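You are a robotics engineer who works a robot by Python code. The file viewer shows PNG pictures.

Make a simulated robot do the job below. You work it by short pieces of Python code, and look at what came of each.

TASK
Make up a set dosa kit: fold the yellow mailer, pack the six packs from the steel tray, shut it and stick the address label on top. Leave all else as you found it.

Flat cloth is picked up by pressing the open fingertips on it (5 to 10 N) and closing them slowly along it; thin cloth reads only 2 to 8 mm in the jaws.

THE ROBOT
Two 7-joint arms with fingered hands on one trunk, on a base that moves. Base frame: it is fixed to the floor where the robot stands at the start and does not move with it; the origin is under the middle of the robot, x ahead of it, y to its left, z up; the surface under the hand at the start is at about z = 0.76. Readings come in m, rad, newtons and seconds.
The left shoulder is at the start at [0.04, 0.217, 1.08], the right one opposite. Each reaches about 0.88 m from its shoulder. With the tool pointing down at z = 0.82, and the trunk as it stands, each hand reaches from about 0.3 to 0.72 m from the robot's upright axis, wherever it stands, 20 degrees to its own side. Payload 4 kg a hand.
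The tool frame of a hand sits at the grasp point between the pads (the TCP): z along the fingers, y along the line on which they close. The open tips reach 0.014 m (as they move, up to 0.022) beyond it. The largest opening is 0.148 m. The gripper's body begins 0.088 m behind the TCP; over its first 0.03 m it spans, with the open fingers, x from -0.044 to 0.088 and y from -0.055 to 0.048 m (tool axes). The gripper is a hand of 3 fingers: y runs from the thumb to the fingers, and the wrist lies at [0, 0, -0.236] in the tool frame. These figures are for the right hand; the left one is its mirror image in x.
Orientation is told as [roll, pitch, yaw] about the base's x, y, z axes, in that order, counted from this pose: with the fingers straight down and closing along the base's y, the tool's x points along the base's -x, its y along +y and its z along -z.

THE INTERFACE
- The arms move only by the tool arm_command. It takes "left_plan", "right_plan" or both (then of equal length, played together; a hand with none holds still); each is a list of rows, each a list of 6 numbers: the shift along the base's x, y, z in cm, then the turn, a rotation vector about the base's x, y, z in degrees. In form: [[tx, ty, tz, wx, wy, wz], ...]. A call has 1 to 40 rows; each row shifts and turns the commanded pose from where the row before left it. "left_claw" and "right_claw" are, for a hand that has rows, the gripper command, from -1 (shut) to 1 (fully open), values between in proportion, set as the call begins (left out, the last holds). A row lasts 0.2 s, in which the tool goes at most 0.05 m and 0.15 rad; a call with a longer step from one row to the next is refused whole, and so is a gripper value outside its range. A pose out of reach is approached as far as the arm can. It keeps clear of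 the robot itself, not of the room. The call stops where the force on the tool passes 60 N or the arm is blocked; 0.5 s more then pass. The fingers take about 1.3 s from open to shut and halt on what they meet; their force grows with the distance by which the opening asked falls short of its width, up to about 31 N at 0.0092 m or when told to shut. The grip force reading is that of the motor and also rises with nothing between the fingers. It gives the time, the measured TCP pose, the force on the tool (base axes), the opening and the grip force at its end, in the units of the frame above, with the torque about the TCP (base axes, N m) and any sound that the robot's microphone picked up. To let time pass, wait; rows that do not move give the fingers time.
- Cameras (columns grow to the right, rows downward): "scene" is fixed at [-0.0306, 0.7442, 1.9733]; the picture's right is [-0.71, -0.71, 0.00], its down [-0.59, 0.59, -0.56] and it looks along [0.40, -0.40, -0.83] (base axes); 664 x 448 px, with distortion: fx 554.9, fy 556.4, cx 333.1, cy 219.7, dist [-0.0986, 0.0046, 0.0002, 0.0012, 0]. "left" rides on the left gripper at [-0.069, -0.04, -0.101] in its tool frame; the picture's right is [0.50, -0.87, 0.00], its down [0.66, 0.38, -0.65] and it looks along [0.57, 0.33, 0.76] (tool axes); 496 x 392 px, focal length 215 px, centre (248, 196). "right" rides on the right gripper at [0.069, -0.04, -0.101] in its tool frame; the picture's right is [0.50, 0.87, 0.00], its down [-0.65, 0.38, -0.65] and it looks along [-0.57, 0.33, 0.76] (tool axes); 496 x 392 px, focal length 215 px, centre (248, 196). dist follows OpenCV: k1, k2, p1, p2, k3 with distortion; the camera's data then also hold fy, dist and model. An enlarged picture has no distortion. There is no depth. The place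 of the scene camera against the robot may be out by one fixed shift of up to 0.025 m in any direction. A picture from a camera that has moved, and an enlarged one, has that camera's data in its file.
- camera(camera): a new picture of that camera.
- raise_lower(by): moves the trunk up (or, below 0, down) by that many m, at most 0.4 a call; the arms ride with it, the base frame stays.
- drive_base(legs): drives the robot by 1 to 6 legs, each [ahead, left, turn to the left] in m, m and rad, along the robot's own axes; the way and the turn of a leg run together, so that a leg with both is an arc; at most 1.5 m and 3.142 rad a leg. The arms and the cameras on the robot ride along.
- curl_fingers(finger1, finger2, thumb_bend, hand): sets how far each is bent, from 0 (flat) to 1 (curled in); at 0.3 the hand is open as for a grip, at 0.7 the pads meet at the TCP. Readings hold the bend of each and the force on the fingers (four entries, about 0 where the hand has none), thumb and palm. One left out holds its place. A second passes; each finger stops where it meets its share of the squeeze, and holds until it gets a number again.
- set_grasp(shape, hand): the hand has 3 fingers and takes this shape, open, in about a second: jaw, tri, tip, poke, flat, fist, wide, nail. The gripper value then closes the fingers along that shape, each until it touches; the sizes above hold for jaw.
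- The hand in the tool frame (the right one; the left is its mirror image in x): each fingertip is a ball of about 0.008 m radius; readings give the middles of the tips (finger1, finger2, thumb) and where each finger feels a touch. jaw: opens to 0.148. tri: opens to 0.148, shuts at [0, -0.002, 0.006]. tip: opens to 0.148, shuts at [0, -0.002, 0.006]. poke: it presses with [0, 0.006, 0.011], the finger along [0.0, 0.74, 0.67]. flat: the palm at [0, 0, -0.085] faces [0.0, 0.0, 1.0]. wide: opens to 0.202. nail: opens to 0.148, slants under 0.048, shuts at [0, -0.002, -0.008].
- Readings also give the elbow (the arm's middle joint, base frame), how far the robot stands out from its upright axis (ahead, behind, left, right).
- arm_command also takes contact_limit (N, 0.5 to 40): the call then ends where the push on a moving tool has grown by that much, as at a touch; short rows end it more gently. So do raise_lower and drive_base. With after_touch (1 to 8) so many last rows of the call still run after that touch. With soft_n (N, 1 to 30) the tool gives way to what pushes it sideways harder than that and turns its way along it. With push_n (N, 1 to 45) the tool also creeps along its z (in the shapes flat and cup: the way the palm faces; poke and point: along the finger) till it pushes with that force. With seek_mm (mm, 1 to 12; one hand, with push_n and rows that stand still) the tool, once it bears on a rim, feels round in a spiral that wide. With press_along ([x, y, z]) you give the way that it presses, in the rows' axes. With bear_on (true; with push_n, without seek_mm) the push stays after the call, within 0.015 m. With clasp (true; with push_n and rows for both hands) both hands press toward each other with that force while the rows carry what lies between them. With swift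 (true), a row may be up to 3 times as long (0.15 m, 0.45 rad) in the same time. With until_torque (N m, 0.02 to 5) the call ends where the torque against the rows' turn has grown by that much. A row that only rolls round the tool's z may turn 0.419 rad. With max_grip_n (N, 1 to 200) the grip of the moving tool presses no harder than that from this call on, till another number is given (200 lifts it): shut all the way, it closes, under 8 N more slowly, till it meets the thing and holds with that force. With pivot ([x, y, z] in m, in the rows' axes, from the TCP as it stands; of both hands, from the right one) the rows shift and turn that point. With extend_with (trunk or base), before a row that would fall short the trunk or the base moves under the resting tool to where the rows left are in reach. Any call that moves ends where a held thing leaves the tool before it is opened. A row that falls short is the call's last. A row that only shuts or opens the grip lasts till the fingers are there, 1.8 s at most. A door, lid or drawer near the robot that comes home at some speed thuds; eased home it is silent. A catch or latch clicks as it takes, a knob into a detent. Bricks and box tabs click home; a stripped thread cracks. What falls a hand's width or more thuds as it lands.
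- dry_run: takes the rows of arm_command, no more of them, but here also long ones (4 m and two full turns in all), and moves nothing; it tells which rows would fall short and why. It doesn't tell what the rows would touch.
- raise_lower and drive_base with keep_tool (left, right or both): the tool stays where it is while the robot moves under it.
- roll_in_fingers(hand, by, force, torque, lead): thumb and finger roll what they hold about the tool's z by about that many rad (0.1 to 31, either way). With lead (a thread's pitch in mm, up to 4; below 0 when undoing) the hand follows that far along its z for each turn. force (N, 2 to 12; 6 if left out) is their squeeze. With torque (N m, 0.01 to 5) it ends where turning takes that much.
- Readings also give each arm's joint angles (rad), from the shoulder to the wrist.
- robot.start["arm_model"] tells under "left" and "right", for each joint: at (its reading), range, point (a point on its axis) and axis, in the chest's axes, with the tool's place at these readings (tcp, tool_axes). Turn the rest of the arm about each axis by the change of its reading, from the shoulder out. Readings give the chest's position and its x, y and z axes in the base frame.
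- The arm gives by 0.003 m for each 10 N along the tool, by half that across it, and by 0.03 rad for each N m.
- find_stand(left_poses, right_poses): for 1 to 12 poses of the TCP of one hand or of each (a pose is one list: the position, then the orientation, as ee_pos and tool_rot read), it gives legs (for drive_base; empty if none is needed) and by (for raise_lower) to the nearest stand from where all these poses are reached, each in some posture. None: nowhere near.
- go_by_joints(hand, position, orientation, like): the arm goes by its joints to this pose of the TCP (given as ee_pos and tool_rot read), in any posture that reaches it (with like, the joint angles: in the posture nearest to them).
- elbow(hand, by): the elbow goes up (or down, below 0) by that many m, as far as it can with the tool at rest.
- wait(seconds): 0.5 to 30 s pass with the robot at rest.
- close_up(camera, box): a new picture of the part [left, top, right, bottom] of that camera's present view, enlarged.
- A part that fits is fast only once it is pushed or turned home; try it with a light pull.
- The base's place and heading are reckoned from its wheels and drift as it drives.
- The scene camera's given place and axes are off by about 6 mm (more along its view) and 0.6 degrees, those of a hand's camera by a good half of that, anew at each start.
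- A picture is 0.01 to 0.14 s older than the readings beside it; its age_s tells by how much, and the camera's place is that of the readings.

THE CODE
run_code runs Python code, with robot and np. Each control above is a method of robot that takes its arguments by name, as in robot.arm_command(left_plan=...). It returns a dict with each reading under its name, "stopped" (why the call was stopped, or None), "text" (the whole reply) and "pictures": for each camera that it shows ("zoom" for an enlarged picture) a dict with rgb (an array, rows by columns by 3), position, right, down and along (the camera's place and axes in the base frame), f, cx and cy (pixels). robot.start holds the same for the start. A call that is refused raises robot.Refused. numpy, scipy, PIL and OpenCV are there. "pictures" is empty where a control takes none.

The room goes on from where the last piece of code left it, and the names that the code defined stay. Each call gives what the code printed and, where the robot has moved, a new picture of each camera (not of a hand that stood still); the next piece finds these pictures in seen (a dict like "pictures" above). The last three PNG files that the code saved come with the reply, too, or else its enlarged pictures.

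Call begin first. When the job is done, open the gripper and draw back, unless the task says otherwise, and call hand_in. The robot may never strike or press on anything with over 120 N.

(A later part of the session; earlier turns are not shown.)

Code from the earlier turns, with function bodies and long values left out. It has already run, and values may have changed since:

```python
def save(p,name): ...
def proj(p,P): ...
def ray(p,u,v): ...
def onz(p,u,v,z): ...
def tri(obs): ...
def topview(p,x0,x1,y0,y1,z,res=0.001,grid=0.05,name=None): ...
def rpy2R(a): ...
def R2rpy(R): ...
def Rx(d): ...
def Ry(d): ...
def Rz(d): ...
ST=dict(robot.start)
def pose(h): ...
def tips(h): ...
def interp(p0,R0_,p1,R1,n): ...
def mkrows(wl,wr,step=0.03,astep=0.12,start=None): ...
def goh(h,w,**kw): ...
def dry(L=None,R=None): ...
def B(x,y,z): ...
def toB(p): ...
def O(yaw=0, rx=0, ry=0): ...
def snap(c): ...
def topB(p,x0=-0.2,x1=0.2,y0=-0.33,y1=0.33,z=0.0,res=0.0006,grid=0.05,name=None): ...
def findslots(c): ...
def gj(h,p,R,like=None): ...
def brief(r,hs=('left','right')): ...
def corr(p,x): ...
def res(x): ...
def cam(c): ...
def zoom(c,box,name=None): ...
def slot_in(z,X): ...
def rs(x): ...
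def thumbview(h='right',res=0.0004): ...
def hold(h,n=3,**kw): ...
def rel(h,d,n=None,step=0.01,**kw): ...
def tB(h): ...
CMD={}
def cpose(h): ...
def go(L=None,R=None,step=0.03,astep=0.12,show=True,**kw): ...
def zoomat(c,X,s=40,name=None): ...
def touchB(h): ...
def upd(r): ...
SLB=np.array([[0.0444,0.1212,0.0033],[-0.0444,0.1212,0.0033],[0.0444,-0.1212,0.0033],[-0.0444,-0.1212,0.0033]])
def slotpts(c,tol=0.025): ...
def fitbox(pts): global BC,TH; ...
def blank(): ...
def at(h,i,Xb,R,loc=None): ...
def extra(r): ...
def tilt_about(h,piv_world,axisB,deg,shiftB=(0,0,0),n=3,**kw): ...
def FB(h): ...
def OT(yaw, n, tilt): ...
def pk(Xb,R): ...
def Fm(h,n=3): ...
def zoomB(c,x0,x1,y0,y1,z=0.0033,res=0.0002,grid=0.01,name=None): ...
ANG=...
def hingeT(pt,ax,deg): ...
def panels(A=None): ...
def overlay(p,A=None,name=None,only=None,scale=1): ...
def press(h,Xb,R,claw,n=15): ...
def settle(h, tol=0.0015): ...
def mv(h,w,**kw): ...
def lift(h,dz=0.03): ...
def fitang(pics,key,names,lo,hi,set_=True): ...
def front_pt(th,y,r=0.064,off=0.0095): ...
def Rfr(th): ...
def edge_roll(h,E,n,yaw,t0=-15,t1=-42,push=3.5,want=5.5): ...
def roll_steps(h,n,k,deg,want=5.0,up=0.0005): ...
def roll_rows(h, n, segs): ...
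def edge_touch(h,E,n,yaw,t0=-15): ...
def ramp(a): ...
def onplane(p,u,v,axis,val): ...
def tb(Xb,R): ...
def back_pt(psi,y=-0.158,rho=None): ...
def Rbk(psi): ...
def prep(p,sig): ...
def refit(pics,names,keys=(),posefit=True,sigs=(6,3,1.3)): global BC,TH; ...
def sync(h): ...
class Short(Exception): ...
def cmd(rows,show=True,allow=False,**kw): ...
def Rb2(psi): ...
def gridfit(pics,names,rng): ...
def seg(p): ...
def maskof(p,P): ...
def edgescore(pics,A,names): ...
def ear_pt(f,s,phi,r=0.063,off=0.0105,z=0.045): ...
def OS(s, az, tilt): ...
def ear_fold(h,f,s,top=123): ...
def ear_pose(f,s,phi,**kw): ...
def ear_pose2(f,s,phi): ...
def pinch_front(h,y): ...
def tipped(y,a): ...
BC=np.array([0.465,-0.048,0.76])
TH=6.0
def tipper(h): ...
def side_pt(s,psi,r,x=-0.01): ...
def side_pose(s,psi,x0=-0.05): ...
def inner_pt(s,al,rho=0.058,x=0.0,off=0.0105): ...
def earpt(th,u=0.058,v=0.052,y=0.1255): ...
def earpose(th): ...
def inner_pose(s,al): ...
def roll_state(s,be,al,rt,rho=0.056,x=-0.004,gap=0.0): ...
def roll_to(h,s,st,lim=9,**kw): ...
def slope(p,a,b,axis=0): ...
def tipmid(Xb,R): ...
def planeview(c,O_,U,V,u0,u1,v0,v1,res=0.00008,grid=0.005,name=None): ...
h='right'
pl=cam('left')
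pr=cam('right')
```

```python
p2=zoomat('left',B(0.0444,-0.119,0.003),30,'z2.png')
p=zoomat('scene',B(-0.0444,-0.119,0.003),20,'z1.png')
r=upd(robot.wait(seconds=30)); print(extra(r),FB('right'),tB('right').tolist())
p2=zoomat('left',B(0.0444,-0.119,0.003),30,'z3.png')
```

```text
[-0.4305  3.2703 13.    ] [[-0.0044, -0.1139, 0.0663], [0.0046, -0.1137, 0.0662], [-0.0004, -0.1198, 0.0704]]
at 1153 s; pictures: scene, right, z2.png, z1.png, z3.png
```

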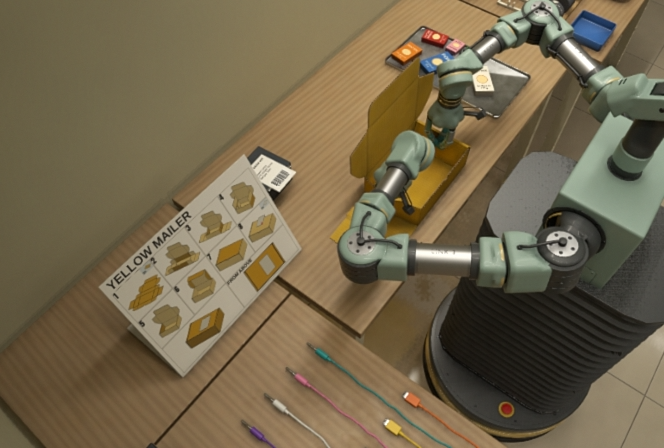

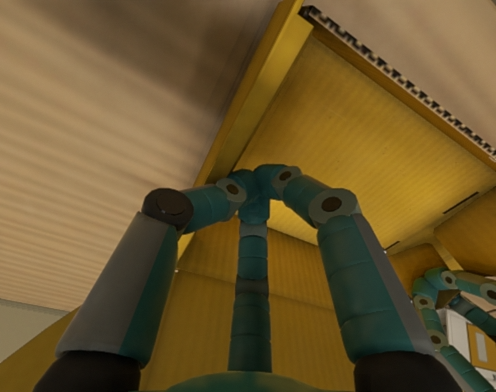

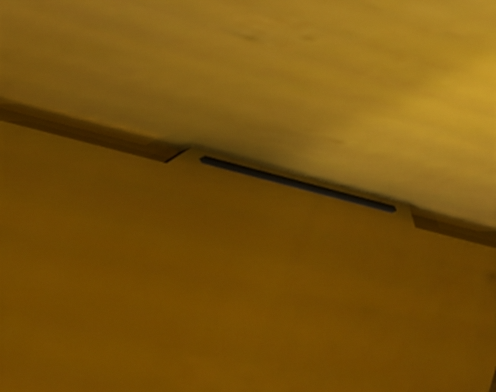

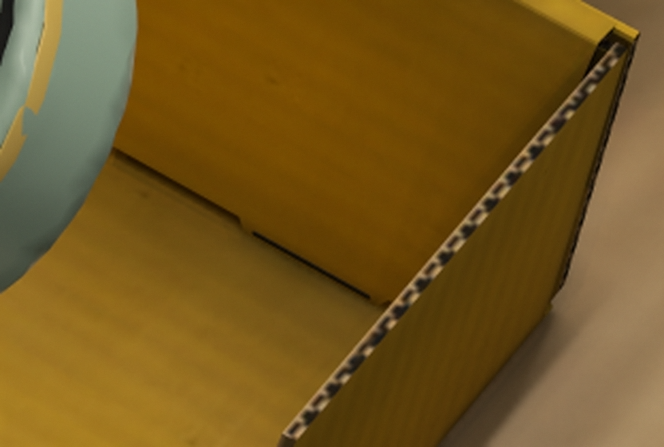

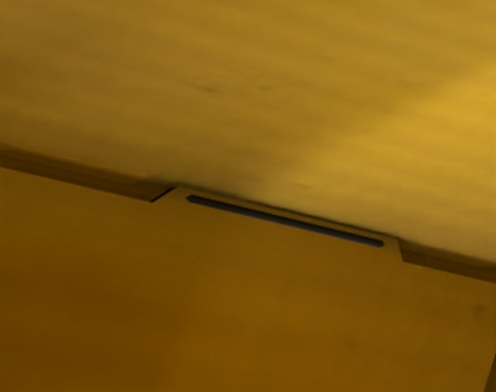

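```python
print(FB('left'),ST['right_finger forces'],touchB('right'))
CMD.pop('right',None)
rel(h,[0,0.002,0.02],step=0.004,show=False); print(FB(h),tB(h).tolist())
rel(h,[0,0.0,0.035],step=0.008,show=False); print(FB(h),tB(h).tolist())
p=zoom('scene',[360,90,500,230],'z1.png')
pr=cam('right'); pl=cam('left')
overlay(pr,None,'r.png',scale=1.6); overlay(pl,None,'l.png',scale=1.6)
```

```text
[-0.5651 -0.5392  0.6   ] [0.0, 0.1, 0.0, 0.0, 12.6, 0.0] [None, None, array([ 0.0006, -0.1379,  0.0802])]
[-0.3208 -0.1645  0.1   ] [[-0.0056, -0.1153, 0.0809], [0.0034, -0.1152, 0.0807], [-0.0011, -0.1235, 0.0835]]
[ 0.2639 -0.3322 -0.1   ] [[-0.0064, -0.1151, 0.1162], [0.0026, -0.115, 0.116], [-0.0019, -0.1233, 0.1188]]
at 1156 s; pictures: scene, right, z1.png, r.png, l.png
```

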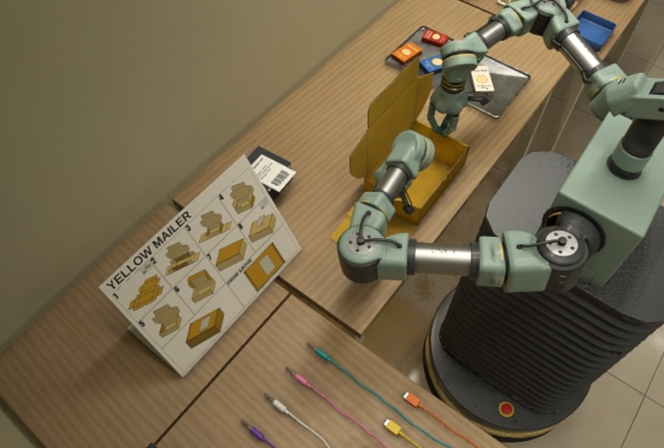

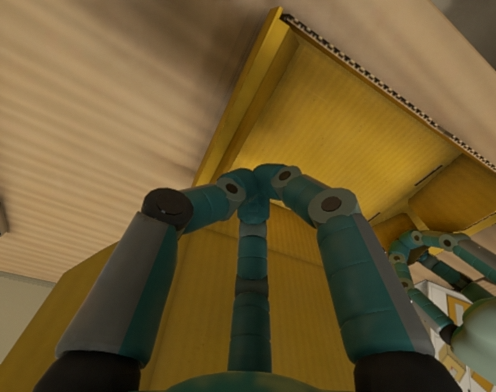

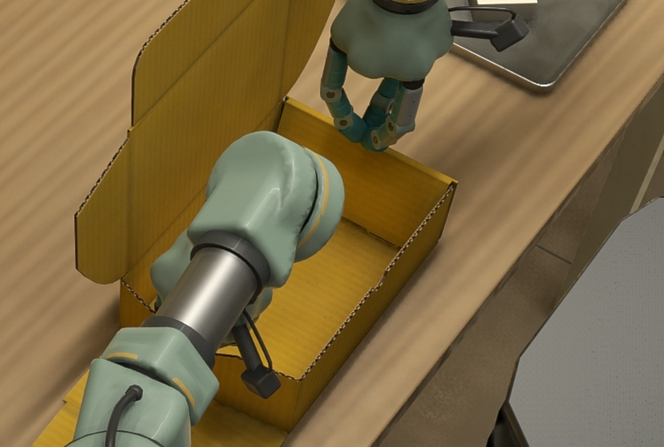

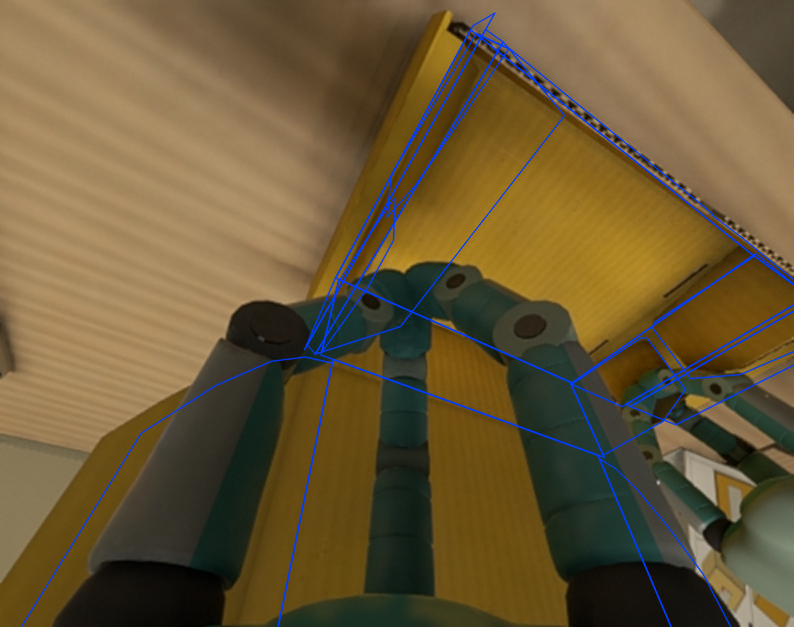

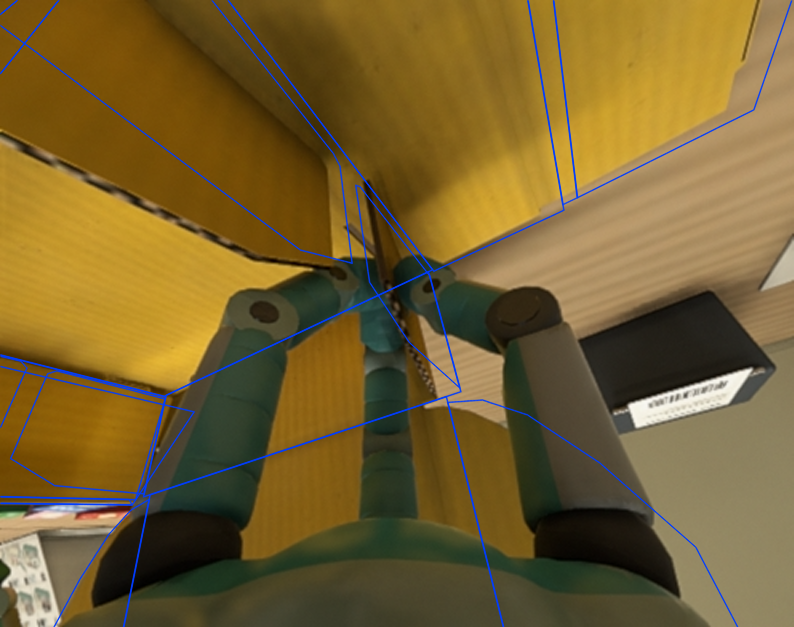

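```python
BC=BC+Rz(TH)@np.array([0,-0.009,0]); ANG.update(sideR=90,spR=85,inR=95)
ps=zoom('scene',[330,70,510,260])
refit([pr,pl],['floor','front','sideL','inL','spL','sideR','earFL'],keys=('front','sideR'))
overlay(pr,None,'r.png',scale=1.6)
p2=zoomat('left',B(0.0444,-0.121,0.003),22,'z2.png')
p=zoomat('scene',B(-0.0444,-0.121,0.003),20,'z1.png')
```

```text
refit shift mm [ 1.  -5.5] dth 2.03 {'front': np.float64(95.0), 'sideR': np.float64(84.8)}
at 1156 s; pictures: r.png, z2.png, z1.png
```

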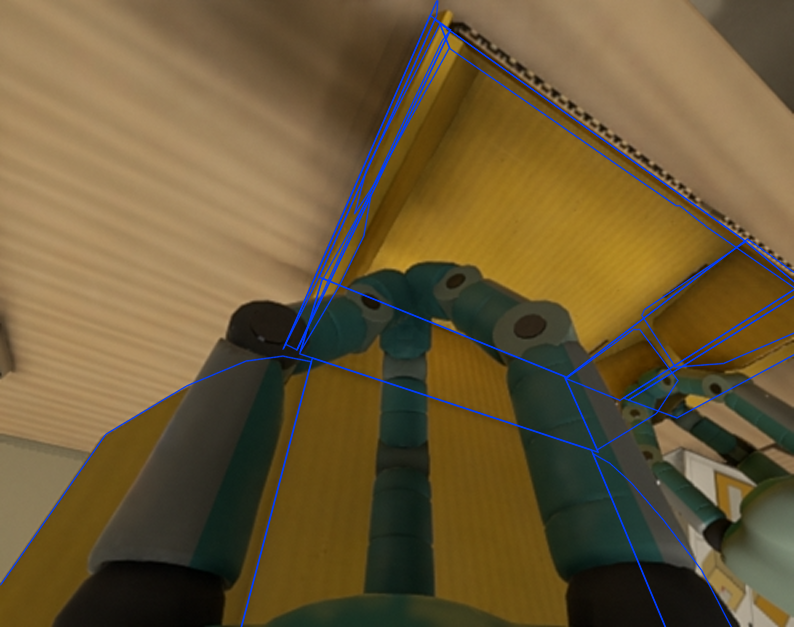

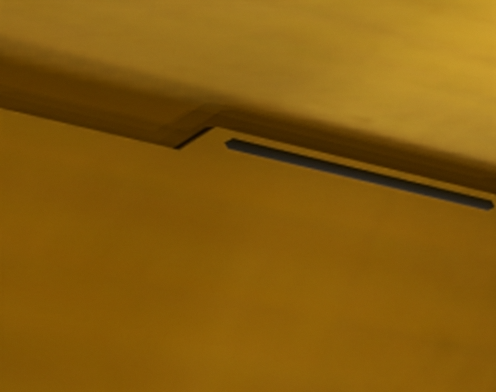

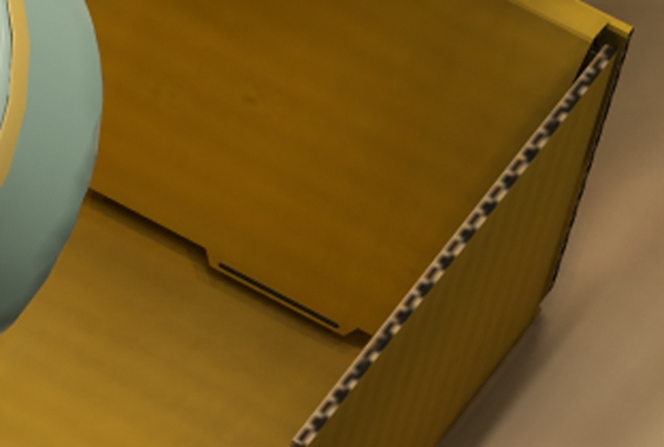

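```python
mv('right',(B(-0.01,-0.07,0.15),O(0)),right_claw=0.2)
pr=cam('right'); overlay(pr,None,'r.png',scale=1.8)
```

```text
at 1159 s; pictures: scene, right, r.png
```

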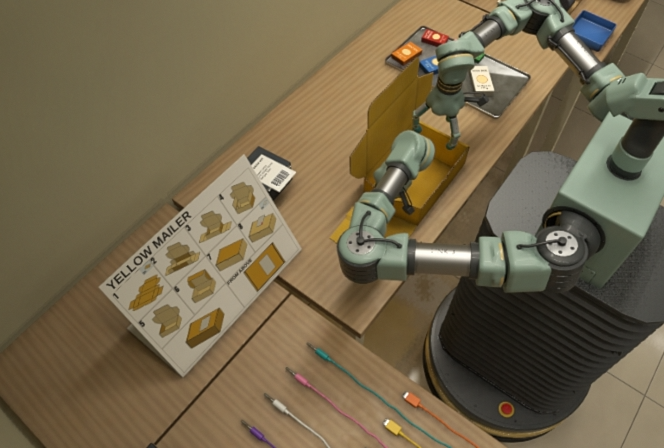

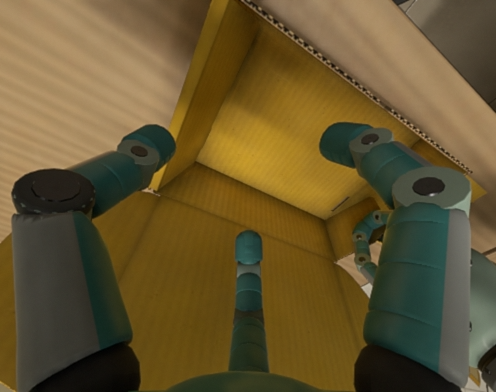

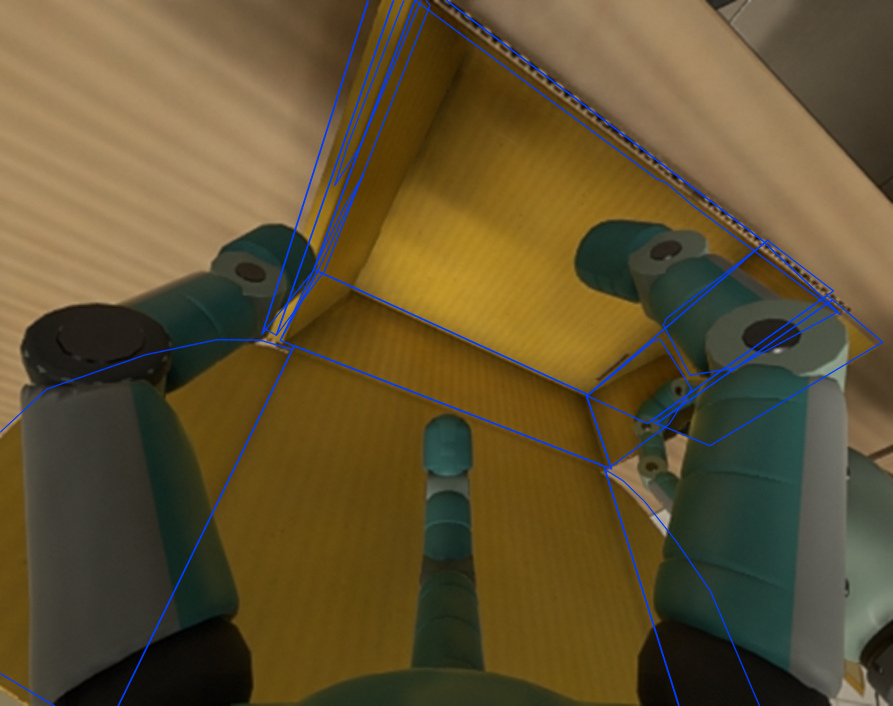

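```python
pts=slotpts('right')+slotpts('left'); print([(i,np.round(toB(m)-SLB[i],4)) for i,m in pts])
ANG.update(sideR=88,spR=75,inR=90,front=91)
pl=cam('left'); ps=zoom('scene',[330,70,510,260])
refit([pr,pl],['floor','front','back','sideL','inL','spL','sideR','earFL','inR'],keys=('sideR','inR','back'))
print([(i,np.round(toB(m)-SLB[i],4)) for i,m in pts], BC,TH)
overlay(pr,None,'r.png',scale=1.8); overlay(pl,None,'l.png',scale=1.6); overlay(ps,None,'s.png',scale=1.5)
```

```text
[(0, array([ 0.0029,  0.0005, -0.    ]))]
refit shift mm [2.2 0.5] dth 0.10 {'sideR': np.float64(87.2), 'inR': np.float64(91.0), 'back': np.float64(90.0)}
[(0, array([ 0.0008, -0.0001, -0.    ]))] [ 0.4795 -0.0724  0.76  ] 8.662129629931883
at 1159 s; pictures: r.png, l.png, s.png
```

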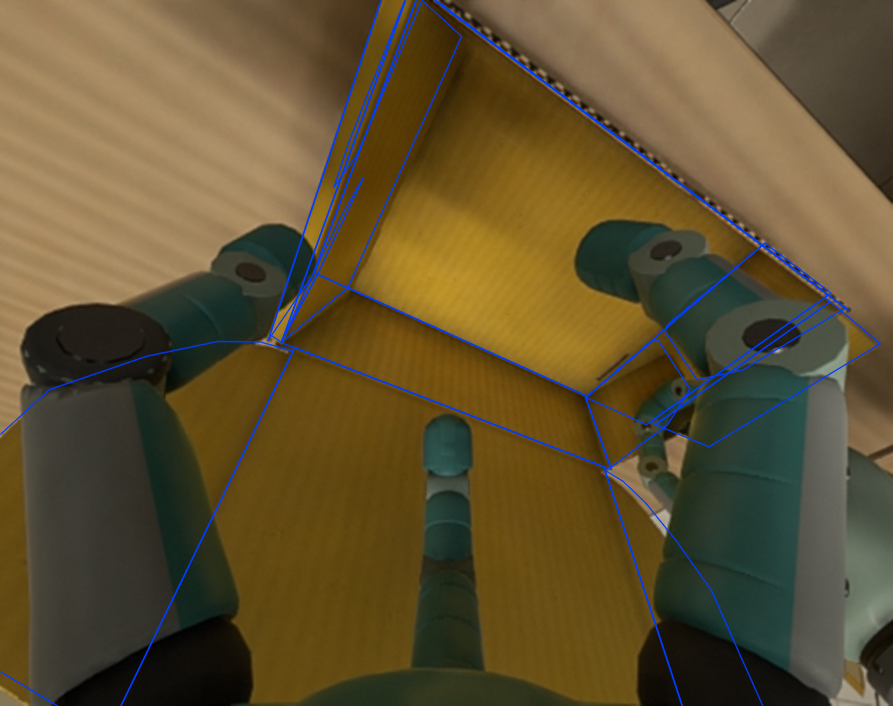

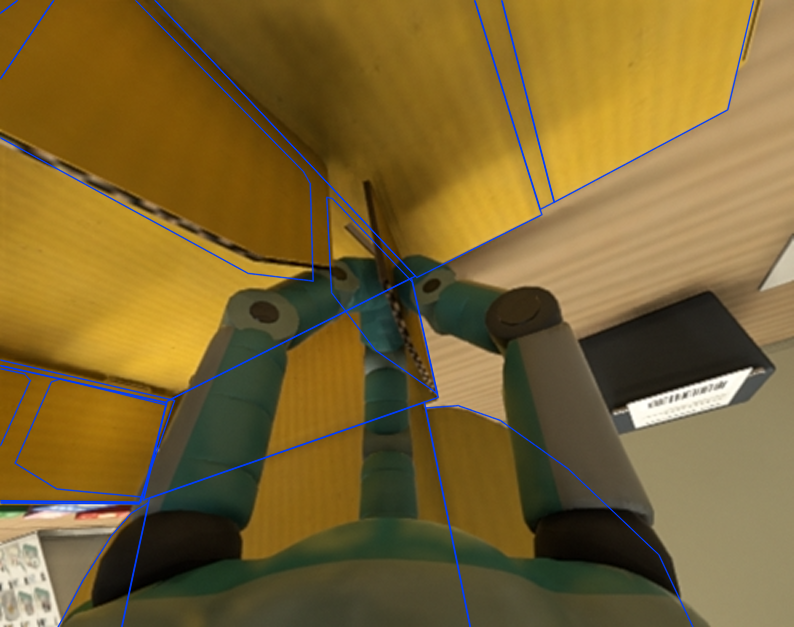

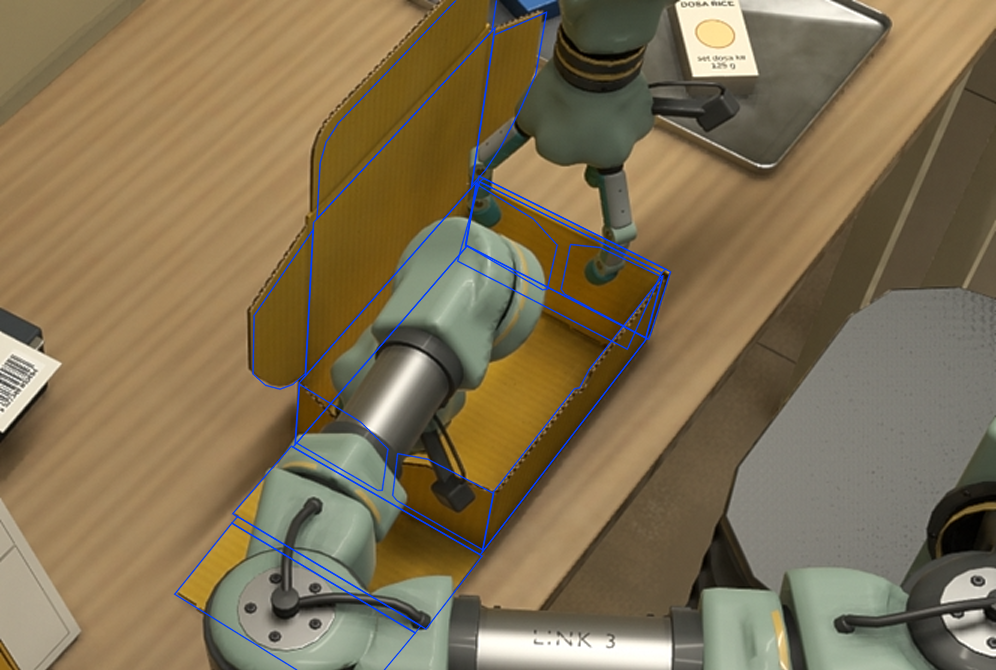

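```python
print(toB(pose('left')[0]), toB(earpose(90)[0]))
goh('left',earpose(90),step=0.003,show=False); print(FB('left'))
h='right'
mv(h,(B(0,-0.113,0.12),O(0)),right_claw=-0.3)
print(tB(h).tolist())
goh(h,(B(0,-0.113,0.036),O(0)),step=0.01,show=False); print(FB(h),tB(h).tolist())
p2=zoomat('left',B(0.0444,-0.121,0.003),30,'z2.png')
```

```text
[0.0254 0.1378 0.0594] [0.0245 0.1255 0.0592]
[0.2344 0.8747 0.3   ]
[[-0.0288, -0.098, 0.1142], [0.0306, -0.0975, 0.114], [0.001, -0.1481, 0.1143]]
[ 0.4491 -0.3719 -0.1   ] [[-0.0298, -0.0961, 0.0298], [0.0296, -0.0956, 0.0296], [0.0, -0.1462, 0.0299]]
at 1165 s; pictures: scene, right, left, z2.png
```

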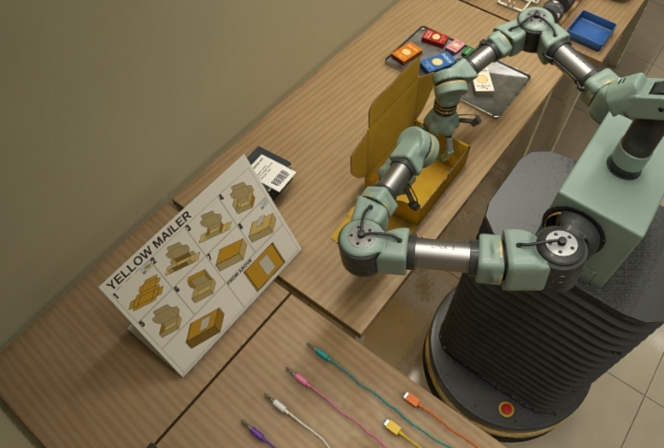

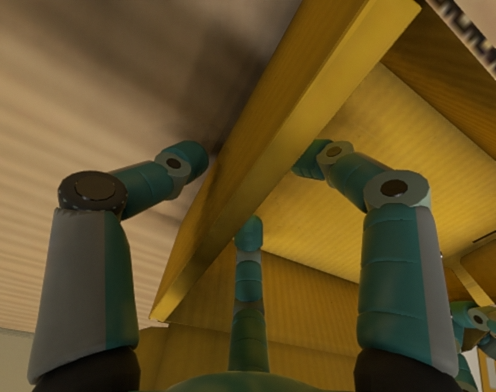

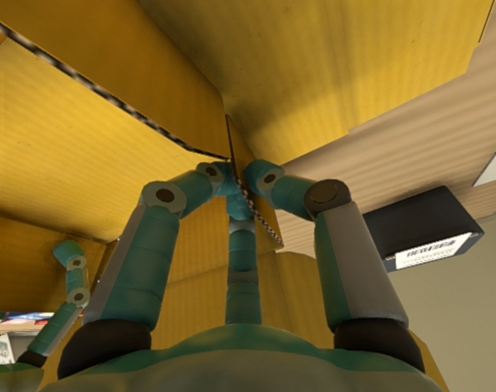

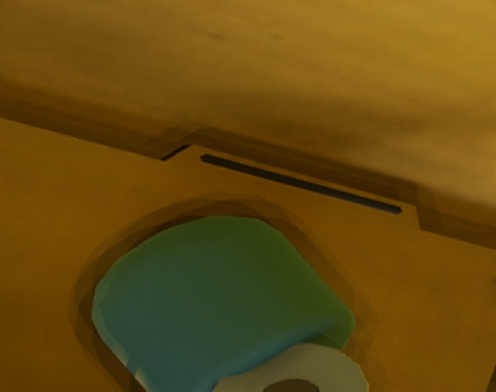

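```python
goh(h,(B(0,-0.1195,0.033),O(0)),step=0.003,show=False); print(FB(h),tB(h).tolist())
for c in (-0.5,-0.65,-0.78):
    r=hold(h,3,show=False,right_claw=c,max_grip_n=4); print(c,FB(h),tB(h).tolist(),ST['right_finger forces'],ST['right_grip_width'])
p2=zoomat('left',B(0.0444,-0.121,0.003),30,'z2.png')
```

```text
[0.4557 0.3352 0.3   ] [[-0.0313, -0.1033, 0.0252], [0.0281, -0.1028, 0.025], [-0.0015, -0.1534, 0.0253]]
-0.5 [ 0.3418  0.2514 -0.9   ] [[-0.0252, -0.1072, 0.0254], [0.0187, -0.107, 0.0247], [-0.0029, -0.1454, 0.0253]] [0.0, 0.0, 0.1, 0.1, 0.1, 0.0] 0.0364
-0.65 [0.1591 0.3804 0.5   ] [[-0.0181, -0.1097, 0.0266], [0.0129, -0.1096, 0.0257], [-0.003, -0.1406, 0.0257]] [1.5, 1.9, 0.0, 0.0, 2.8, 0.0] 0.0277
-0.78 [ 0.3503 -0.3568  0.3   ] [[-0.0181, -0.1098, 0.0267], [0.0129, -0.1097, 0.0258], [-0.003, -0.1407, 0.0258]] [1.6, 1.9, 0.1, 0.1, 2.8, 0.0] 0.0276
at 1170 s; pictures: scene, right, z2.png
```

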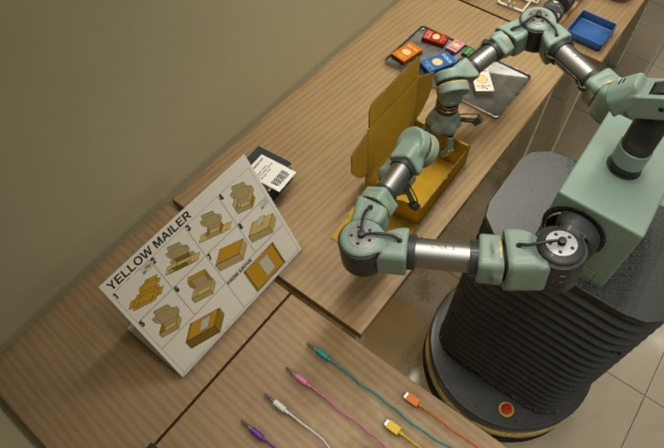

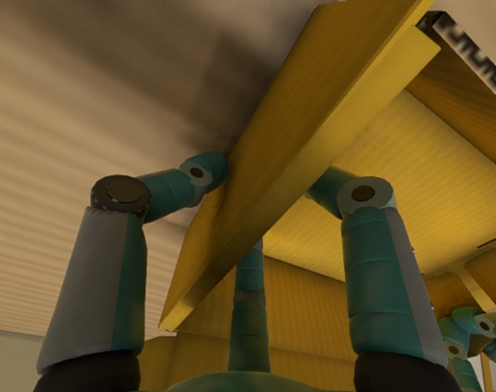

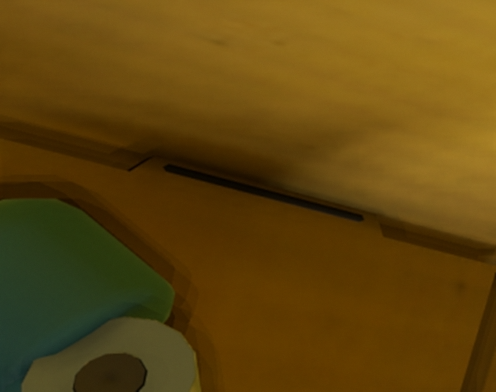

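```python
for g in (7,11,16):
    r=hold(h,4,show=False,right_claw=-1,max_grip_n=g); print(g,FB(h),tB(h).tolist(),ST['right_finger forces'],ST['right_grip_width'])
    if 'click' in extra(r) or 'sound' in extra(r): break
p2=zoomat('left',B(0.0444,-0.121,0.003),30,'z2.png')
p=zoomat('scene',B(-0.0444,-0.121,0.003),20,'z1.png')
p3=zoomat('right',B(-0.08,-0.123,0.078),45,'z3.png')
```

```text
7 [-0.1205 -0.7909  0.3   ] [[-0.0143, -0.1108, 0.028], [0.0101, -0.1104, 0.0268], [-0.003, -0.1403, 0.0254]] [2.5, 2.3, 0.1, 0.0, 5.5, 0.0] 0.0247
11 [-0.5847 -0.5179  0.6   ] [[-0.0105, -0.1124, 0.0293], [0.0045, -0.1131, 0.0298], [-0.0018, -0.1373, 0.0263]] [4.1, 4.3, 0.0, 0.0, 8.7, 0.1] 0.0227
16 [-0.5545 -0.3201  0.6   ] [[-0.0079, -0.1134, 0.03], [0.0042, -0.1141, 0.0315], [-0.0027, -0.1339, 0.0276]] [10.6, 10.4, 0.0, 0.0, 12.3, 0.1] 0.02
at 1173 s; pictures: scene, right, z2.png, z1.png, z3.png
```

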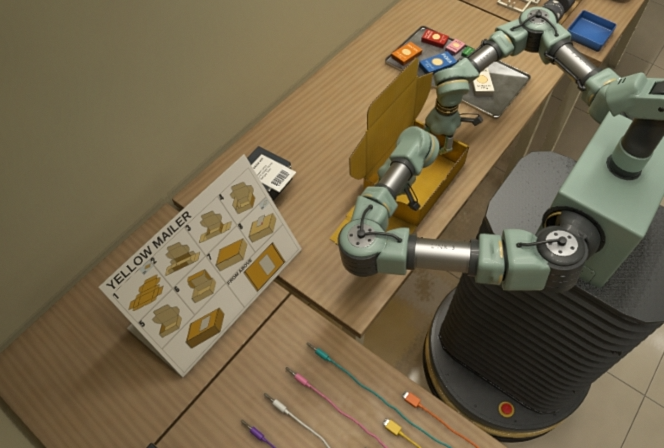

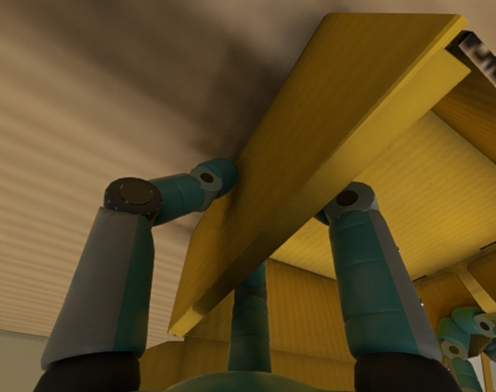

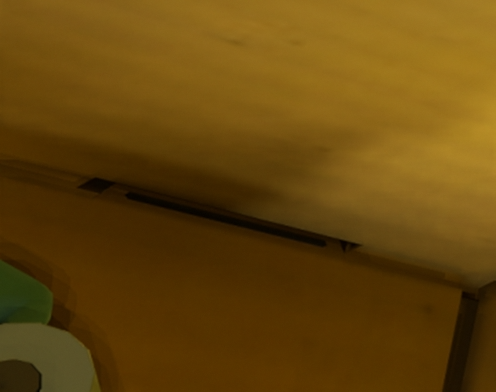

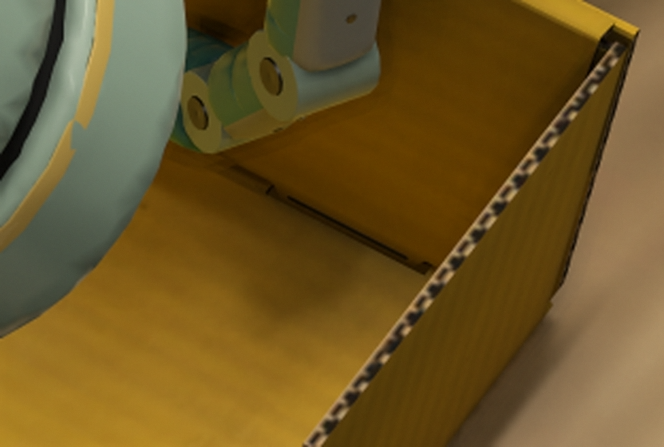

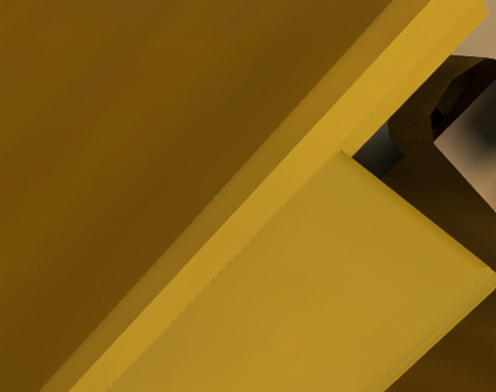

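```python
planeview('left',(0,-0.1205,0),(1,0,0),(0,0,1),0.015,0.075,-0.004,0.016,name='z1.png')
r=hold(h,4,show=False,right_claw=-1,max_grip_n=10); print(FB(h),tB(h).tolist(),ST['right_finger forces'],ST['right_grip_width'])
for k in range(4):
    r=rel(h,[0,0,-0.002],n=2,show=False); print(FB(h),tB(h).tolist(),ST['right_finger forces'],ST['right_grip_width'])
    if extra(r): break
planeview('left',(0,-0.1205,0),(1,0,0),(0,0,1),0.015,0.075,-0.004,0.016,name='z2.png')
p=zoomat('scene',B(-0.0444,-0.121,0.003),20,'z3.png')
```

```text
[-0.6449 -0.9133  0.3   ] [[-0.0086, -0.1133, 0.0293], [0.0041, -0.1132, 0.0296], [-0.0026, -0.1342, 0.0268]] [6.3, 6.1, 0.1, 0.0, 7.4, 0.0] 0.0172
[-0.6213 -1.4226  0.    ] [[-0.0075, -0.1123, 0.0291], [0.0052, -0.1122, 0.0294], [-0.0016, -0.1332, 0.0266]] [6.2, 0.1, 0.1, 0.0, 7.6, 0.1] 0.0172
[ 1.1365 -2.4997  4.3   ] [[-0.0077, -0.1129, 0.0271], [0.005, -0.1128, 0.0274], [-0.0018, -0.1338, 0.0246]] [6.4, 0.1, 0.0, 0.1, 8.8, 0.1] 0.0174
[ 1.0763 -2.8951  5.7   ] [[-0.0071, -0.1131, 0.0275], [0.0051, -0.1128, 0.027], [-0.0016, -0.1338, 0.0242]] [6.0, 6.2, 0.0, 0.0, 8.6, 0.0] 0.0182
[ 0.2684 -1.5582  7.5   ] [[-0.0066, -0.1124, 0.0277], [0.0053, -0.1118, 0.0288], [-0.0011, -0.1331, 0.0244]] [6.2, 6.6, 0.0, 0.0, 9.0, 0.1] 0.0187
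at 1177 s; pictures: scene, z1.png, z2.png, z3.png
```

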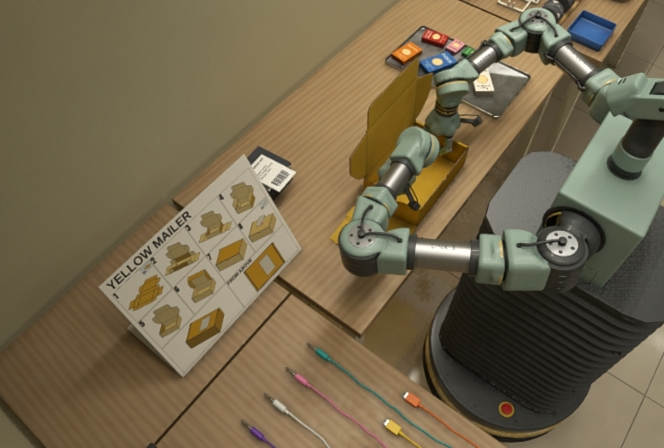

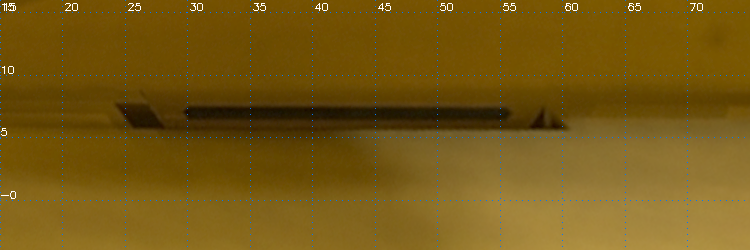

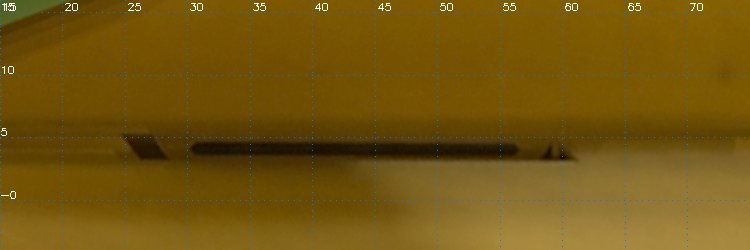

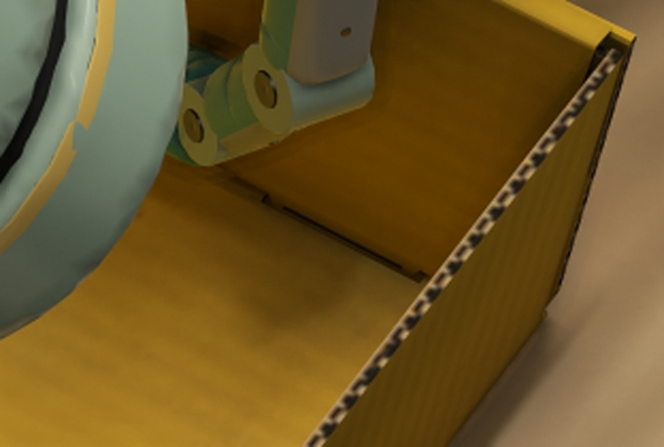

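```python
for c in (-0.8,-0.7,-0.55,-0.35):
    r=hold(h,3,show=False,right_claw=c); print(c,FB(h),tB(h).tolist(),ST['right_finger forces'],ST['right_grip_width'])
planeview('left',(0,-0.1205,0),(1,0,0),(0,0,1),0.015,0.075,-0.004,0.016,name='z2.png')
p=zoomat('scene',B(-0.0444,-0.121,0.003),20,'z3.png')
p2=zoomat('left',B(0.0444,-0.121,0.003),30,'z1.png')
```

```text
-0.8 [ 0.6403 -1.1091  1.5   ] [[-0.0077, -0.1127, 0.0286], [0.0042, -0.1121, 0.0297], [-0.0022, -0.1334, 0.0253]] [5.9, 6.0, 0.1, 0.0, 7.4, 0.1] 0.0188
-0.7 [ 0.0301  0.1977 -0.4   ] [[-0.0092, -0.1113, 0.0278], [0.006, -0.1125, 0.0283], [-0.0012, -0.1369, 0.0249]] [0.5, 0.6, 0.1, 0.0, 0.6, 0.0] 0.0212
-0.55 [-0.0537  0.3116  0.7   ] [[-0.0226, -0.107, 0.0251], [0.0189, -0.1073, 0.024], [-0.0019, -0.1435, 0.0237]] [0.0, 0.0, 0.0, 0.1, 0.0, 0.0] 0.0346
-0.35 [ 0.4341 -0.4707  0.3   ] [[-0.029, -0.1038, 0.0252], [0.0266, -0.1028, 0.0238], [-0.0021, -0.1512, 0.0239]] [0.0, 0.0, 0.0, 0.1, 0.0, 0.0] 0.0501
at 1182 s; pictures: scene, right, z2.png, z3.png, z1.png
```

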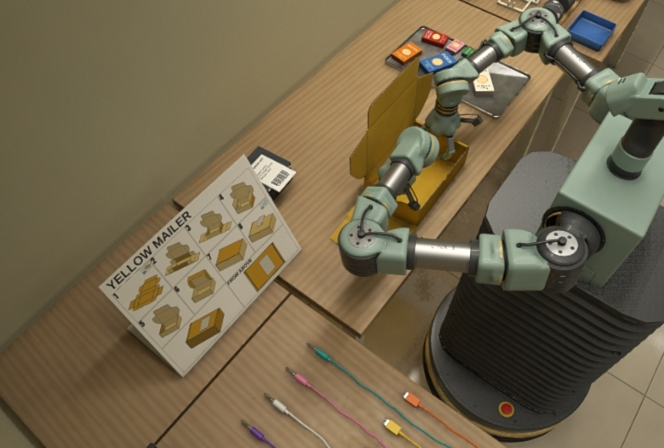

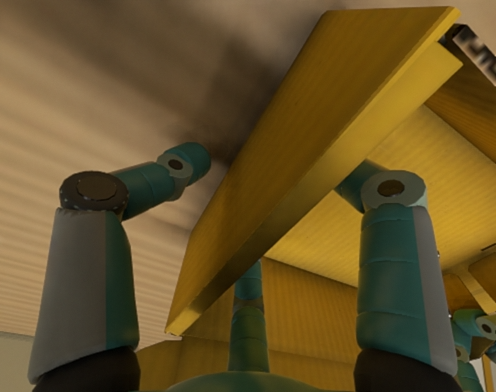

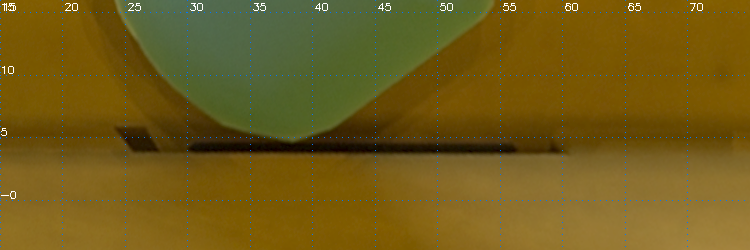

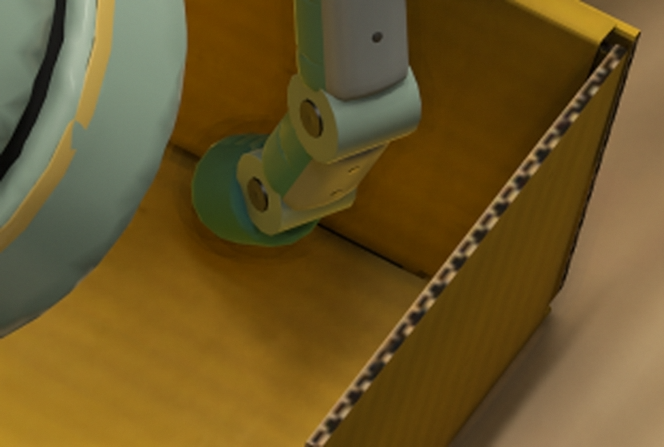

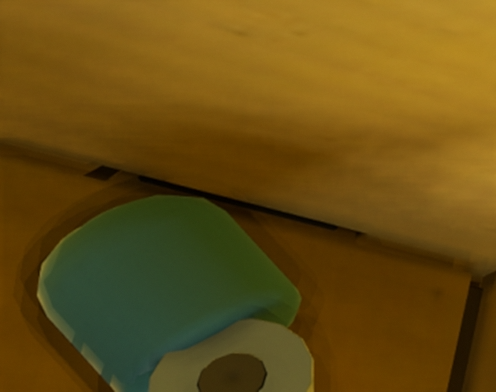

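```python
goh(h,(B(0,-0.1195,0.125),O(0)),step=0.015,show=False)
planeview('left',(0,-0.1205,0),(1,0,0),(0,0,1),0.015,0.075,-0.004,0.016,name='z2.png')
p=zoomat('scene',B(-0.02,-0.121,0.02),32,'z3.png')
p2=zoomat('left',B(0.0444,-0.121,0.003),30,'z1.png')
```

```text
at 1184 s; pictures: scene, right, z2.png, z3.png, z1.png
```

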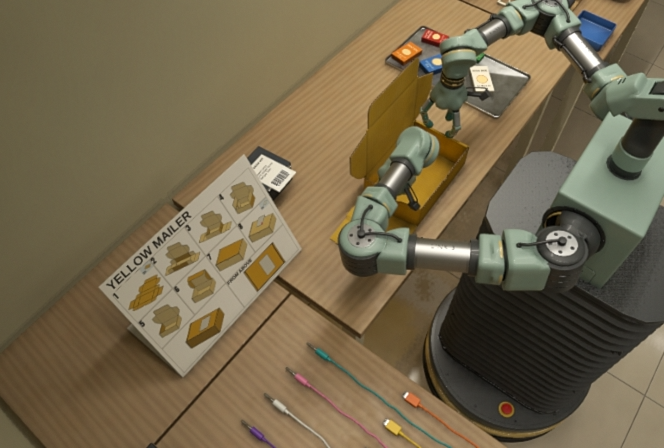

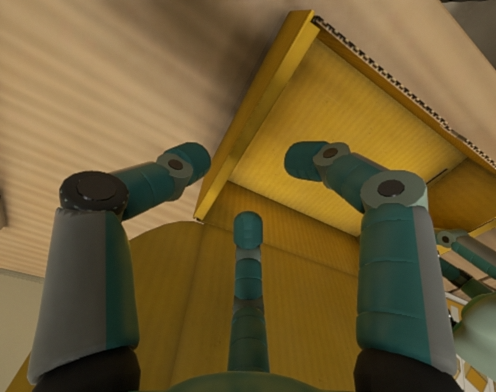

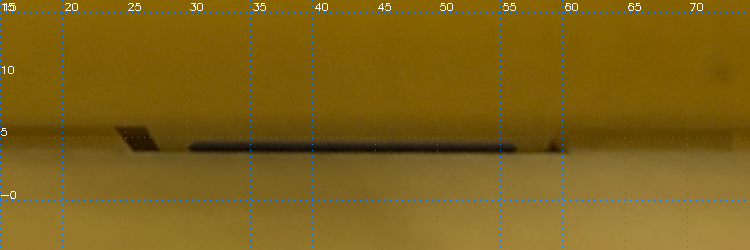

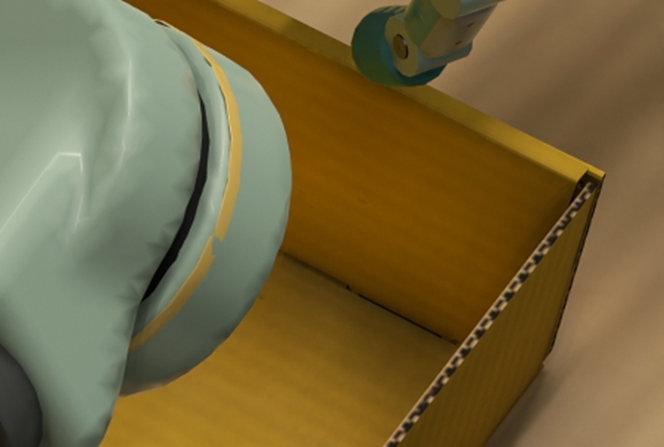

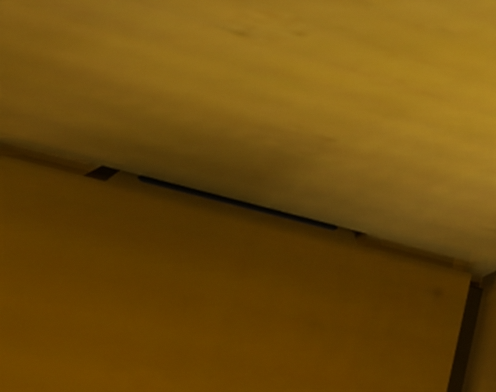

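```python
import linecache
ks=[k for k in linecache.cache if not k.endswith('.py')]
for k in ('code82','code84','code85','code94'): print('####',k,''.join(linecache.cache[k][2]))
hold('left',4,left_claw=-0.45,show=False)
goh('left',[(B(0.02,0.1255,0.115),O(180,0,-14)),(B(-0.05,0.14,0.17),O(180,0,-14))],step=0.015,show=False)
upd(robot.wait(seconds=3))
zs=zoom('scene',[290,45,520,275]); pr=cam('right'); pl=cam('left')
ANG.update(sideR=90,spR=88,inR=92)
refit([zs,pr,pl],['front','back','wingL','wingR','lid','inL','tuck','earBL','earFL','sideR'],keys=('back','earBL','earFL'),sigs=(3,1.3))
overlay(zs,None,'a.png',scale=1.3); overlay(pl,None,'b.png',scale=1.5)
ps=cam('scene'); print([np.round(onz(ps,*uv,0.76),3) for uv in[(182,377),(302,248)]], [np.round(toB(onz(ps,*uv,0.76)),3) for uv in[(182,377),(302,248)]])
```

```text
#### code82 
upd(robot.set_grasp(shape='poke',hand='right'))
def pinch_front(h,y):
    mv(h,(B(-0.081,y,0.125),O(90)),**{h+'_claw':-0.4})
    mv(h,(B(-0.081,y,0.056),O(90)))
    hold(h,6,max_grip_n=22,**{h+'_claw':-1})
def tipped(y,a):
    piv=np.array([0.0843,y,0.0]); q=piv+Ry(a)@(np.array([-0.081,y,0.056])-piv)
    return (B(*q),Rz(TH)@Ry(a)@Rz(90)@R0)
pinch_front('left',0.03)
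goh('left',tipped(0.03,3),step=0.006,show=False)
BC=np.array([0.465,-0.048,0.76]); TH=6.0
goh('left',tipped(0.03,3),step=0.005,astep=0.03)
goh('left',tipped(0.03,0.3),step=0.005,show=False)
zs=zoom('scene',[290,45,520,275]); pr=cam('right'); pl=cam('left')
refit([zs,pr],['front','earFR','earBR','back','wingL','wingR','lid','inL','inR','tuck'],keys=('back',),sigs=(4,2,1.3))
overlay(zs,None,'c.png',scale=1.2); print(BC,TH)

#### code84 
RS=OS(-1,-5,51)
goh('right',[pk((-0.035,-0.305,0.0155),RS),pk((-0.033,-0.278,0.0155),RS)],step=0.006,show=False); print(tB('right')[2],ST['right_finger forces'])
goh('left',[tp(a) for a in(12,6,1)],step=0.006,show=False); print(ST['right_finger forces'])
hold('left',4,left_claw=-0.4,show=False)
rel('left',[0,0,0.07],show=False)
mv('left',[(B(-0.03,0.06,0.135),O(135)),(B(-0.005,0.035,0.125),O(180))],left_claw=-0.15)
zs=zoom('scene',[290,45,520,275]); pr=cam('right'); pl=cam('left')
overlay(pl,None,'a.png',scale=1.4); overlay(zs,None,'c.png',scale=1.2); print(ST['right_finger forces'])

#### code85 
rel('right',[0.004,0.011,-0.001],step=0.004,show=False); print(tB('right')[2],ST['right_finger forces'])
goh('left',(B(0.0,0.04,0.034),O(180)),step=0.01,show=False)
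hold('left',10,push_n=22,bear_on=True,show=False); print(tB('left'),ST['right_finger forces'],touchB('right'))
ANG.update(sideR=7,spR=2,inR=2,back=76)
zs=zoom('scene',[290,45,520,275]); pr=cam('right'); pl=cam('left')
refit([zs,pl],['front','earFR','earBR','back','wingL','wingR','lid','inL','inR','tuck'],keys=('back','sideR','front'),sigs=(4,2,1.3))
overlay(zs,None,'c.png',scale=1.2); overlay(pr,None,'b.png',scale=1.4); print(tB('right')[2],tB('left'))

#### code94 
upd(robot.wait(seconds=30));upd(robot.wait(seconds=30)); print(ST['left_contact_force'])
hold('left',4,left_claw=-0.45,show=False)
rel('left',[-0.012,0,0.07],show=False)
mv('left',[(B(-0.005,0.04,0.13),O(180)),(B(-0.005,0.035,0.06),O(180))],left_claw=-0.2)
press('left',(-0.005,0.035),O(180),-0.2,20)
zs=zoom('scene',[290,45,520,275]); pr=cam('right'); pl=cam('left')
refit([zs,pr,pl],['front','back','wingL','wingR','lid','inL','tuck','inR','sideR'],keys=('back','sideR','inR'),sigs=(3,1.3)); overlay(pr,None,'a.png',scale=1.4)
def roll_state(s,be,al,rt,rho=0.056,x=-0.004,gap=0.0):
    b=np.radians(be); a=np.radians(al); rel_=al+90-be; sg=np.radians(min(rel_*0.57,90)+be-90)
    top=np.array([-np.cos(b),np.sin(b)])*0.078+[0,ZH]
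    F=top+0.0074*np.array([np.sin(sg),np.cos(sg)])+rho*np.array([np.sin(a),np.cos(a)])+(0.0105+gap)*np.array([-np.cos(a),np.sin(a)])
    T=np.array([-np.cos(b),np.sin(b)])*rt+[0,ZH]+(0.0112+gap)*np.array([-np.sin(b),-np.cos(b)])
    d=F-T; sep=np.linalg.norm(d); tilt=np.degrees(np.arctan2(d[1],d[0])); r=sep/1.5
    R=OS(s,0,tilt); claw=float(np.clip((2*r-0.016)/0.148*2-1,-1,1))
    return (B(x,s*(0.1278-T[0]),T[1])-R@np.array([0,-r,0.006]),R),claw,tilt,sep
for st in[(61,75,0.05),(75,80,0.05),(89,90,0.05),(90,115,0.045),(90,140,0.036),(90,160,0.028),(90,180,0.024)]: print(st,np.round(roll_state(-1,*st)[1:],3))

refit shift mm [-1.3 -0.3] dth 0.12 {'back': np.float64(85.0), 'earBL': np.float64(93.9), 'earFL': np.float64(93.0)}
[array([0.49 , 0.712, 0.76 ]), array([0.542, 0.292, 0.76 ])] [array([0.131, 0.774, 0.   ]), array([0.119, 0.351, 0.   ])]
at 1192 s; pictures: scene, left, a.png, b.png
```

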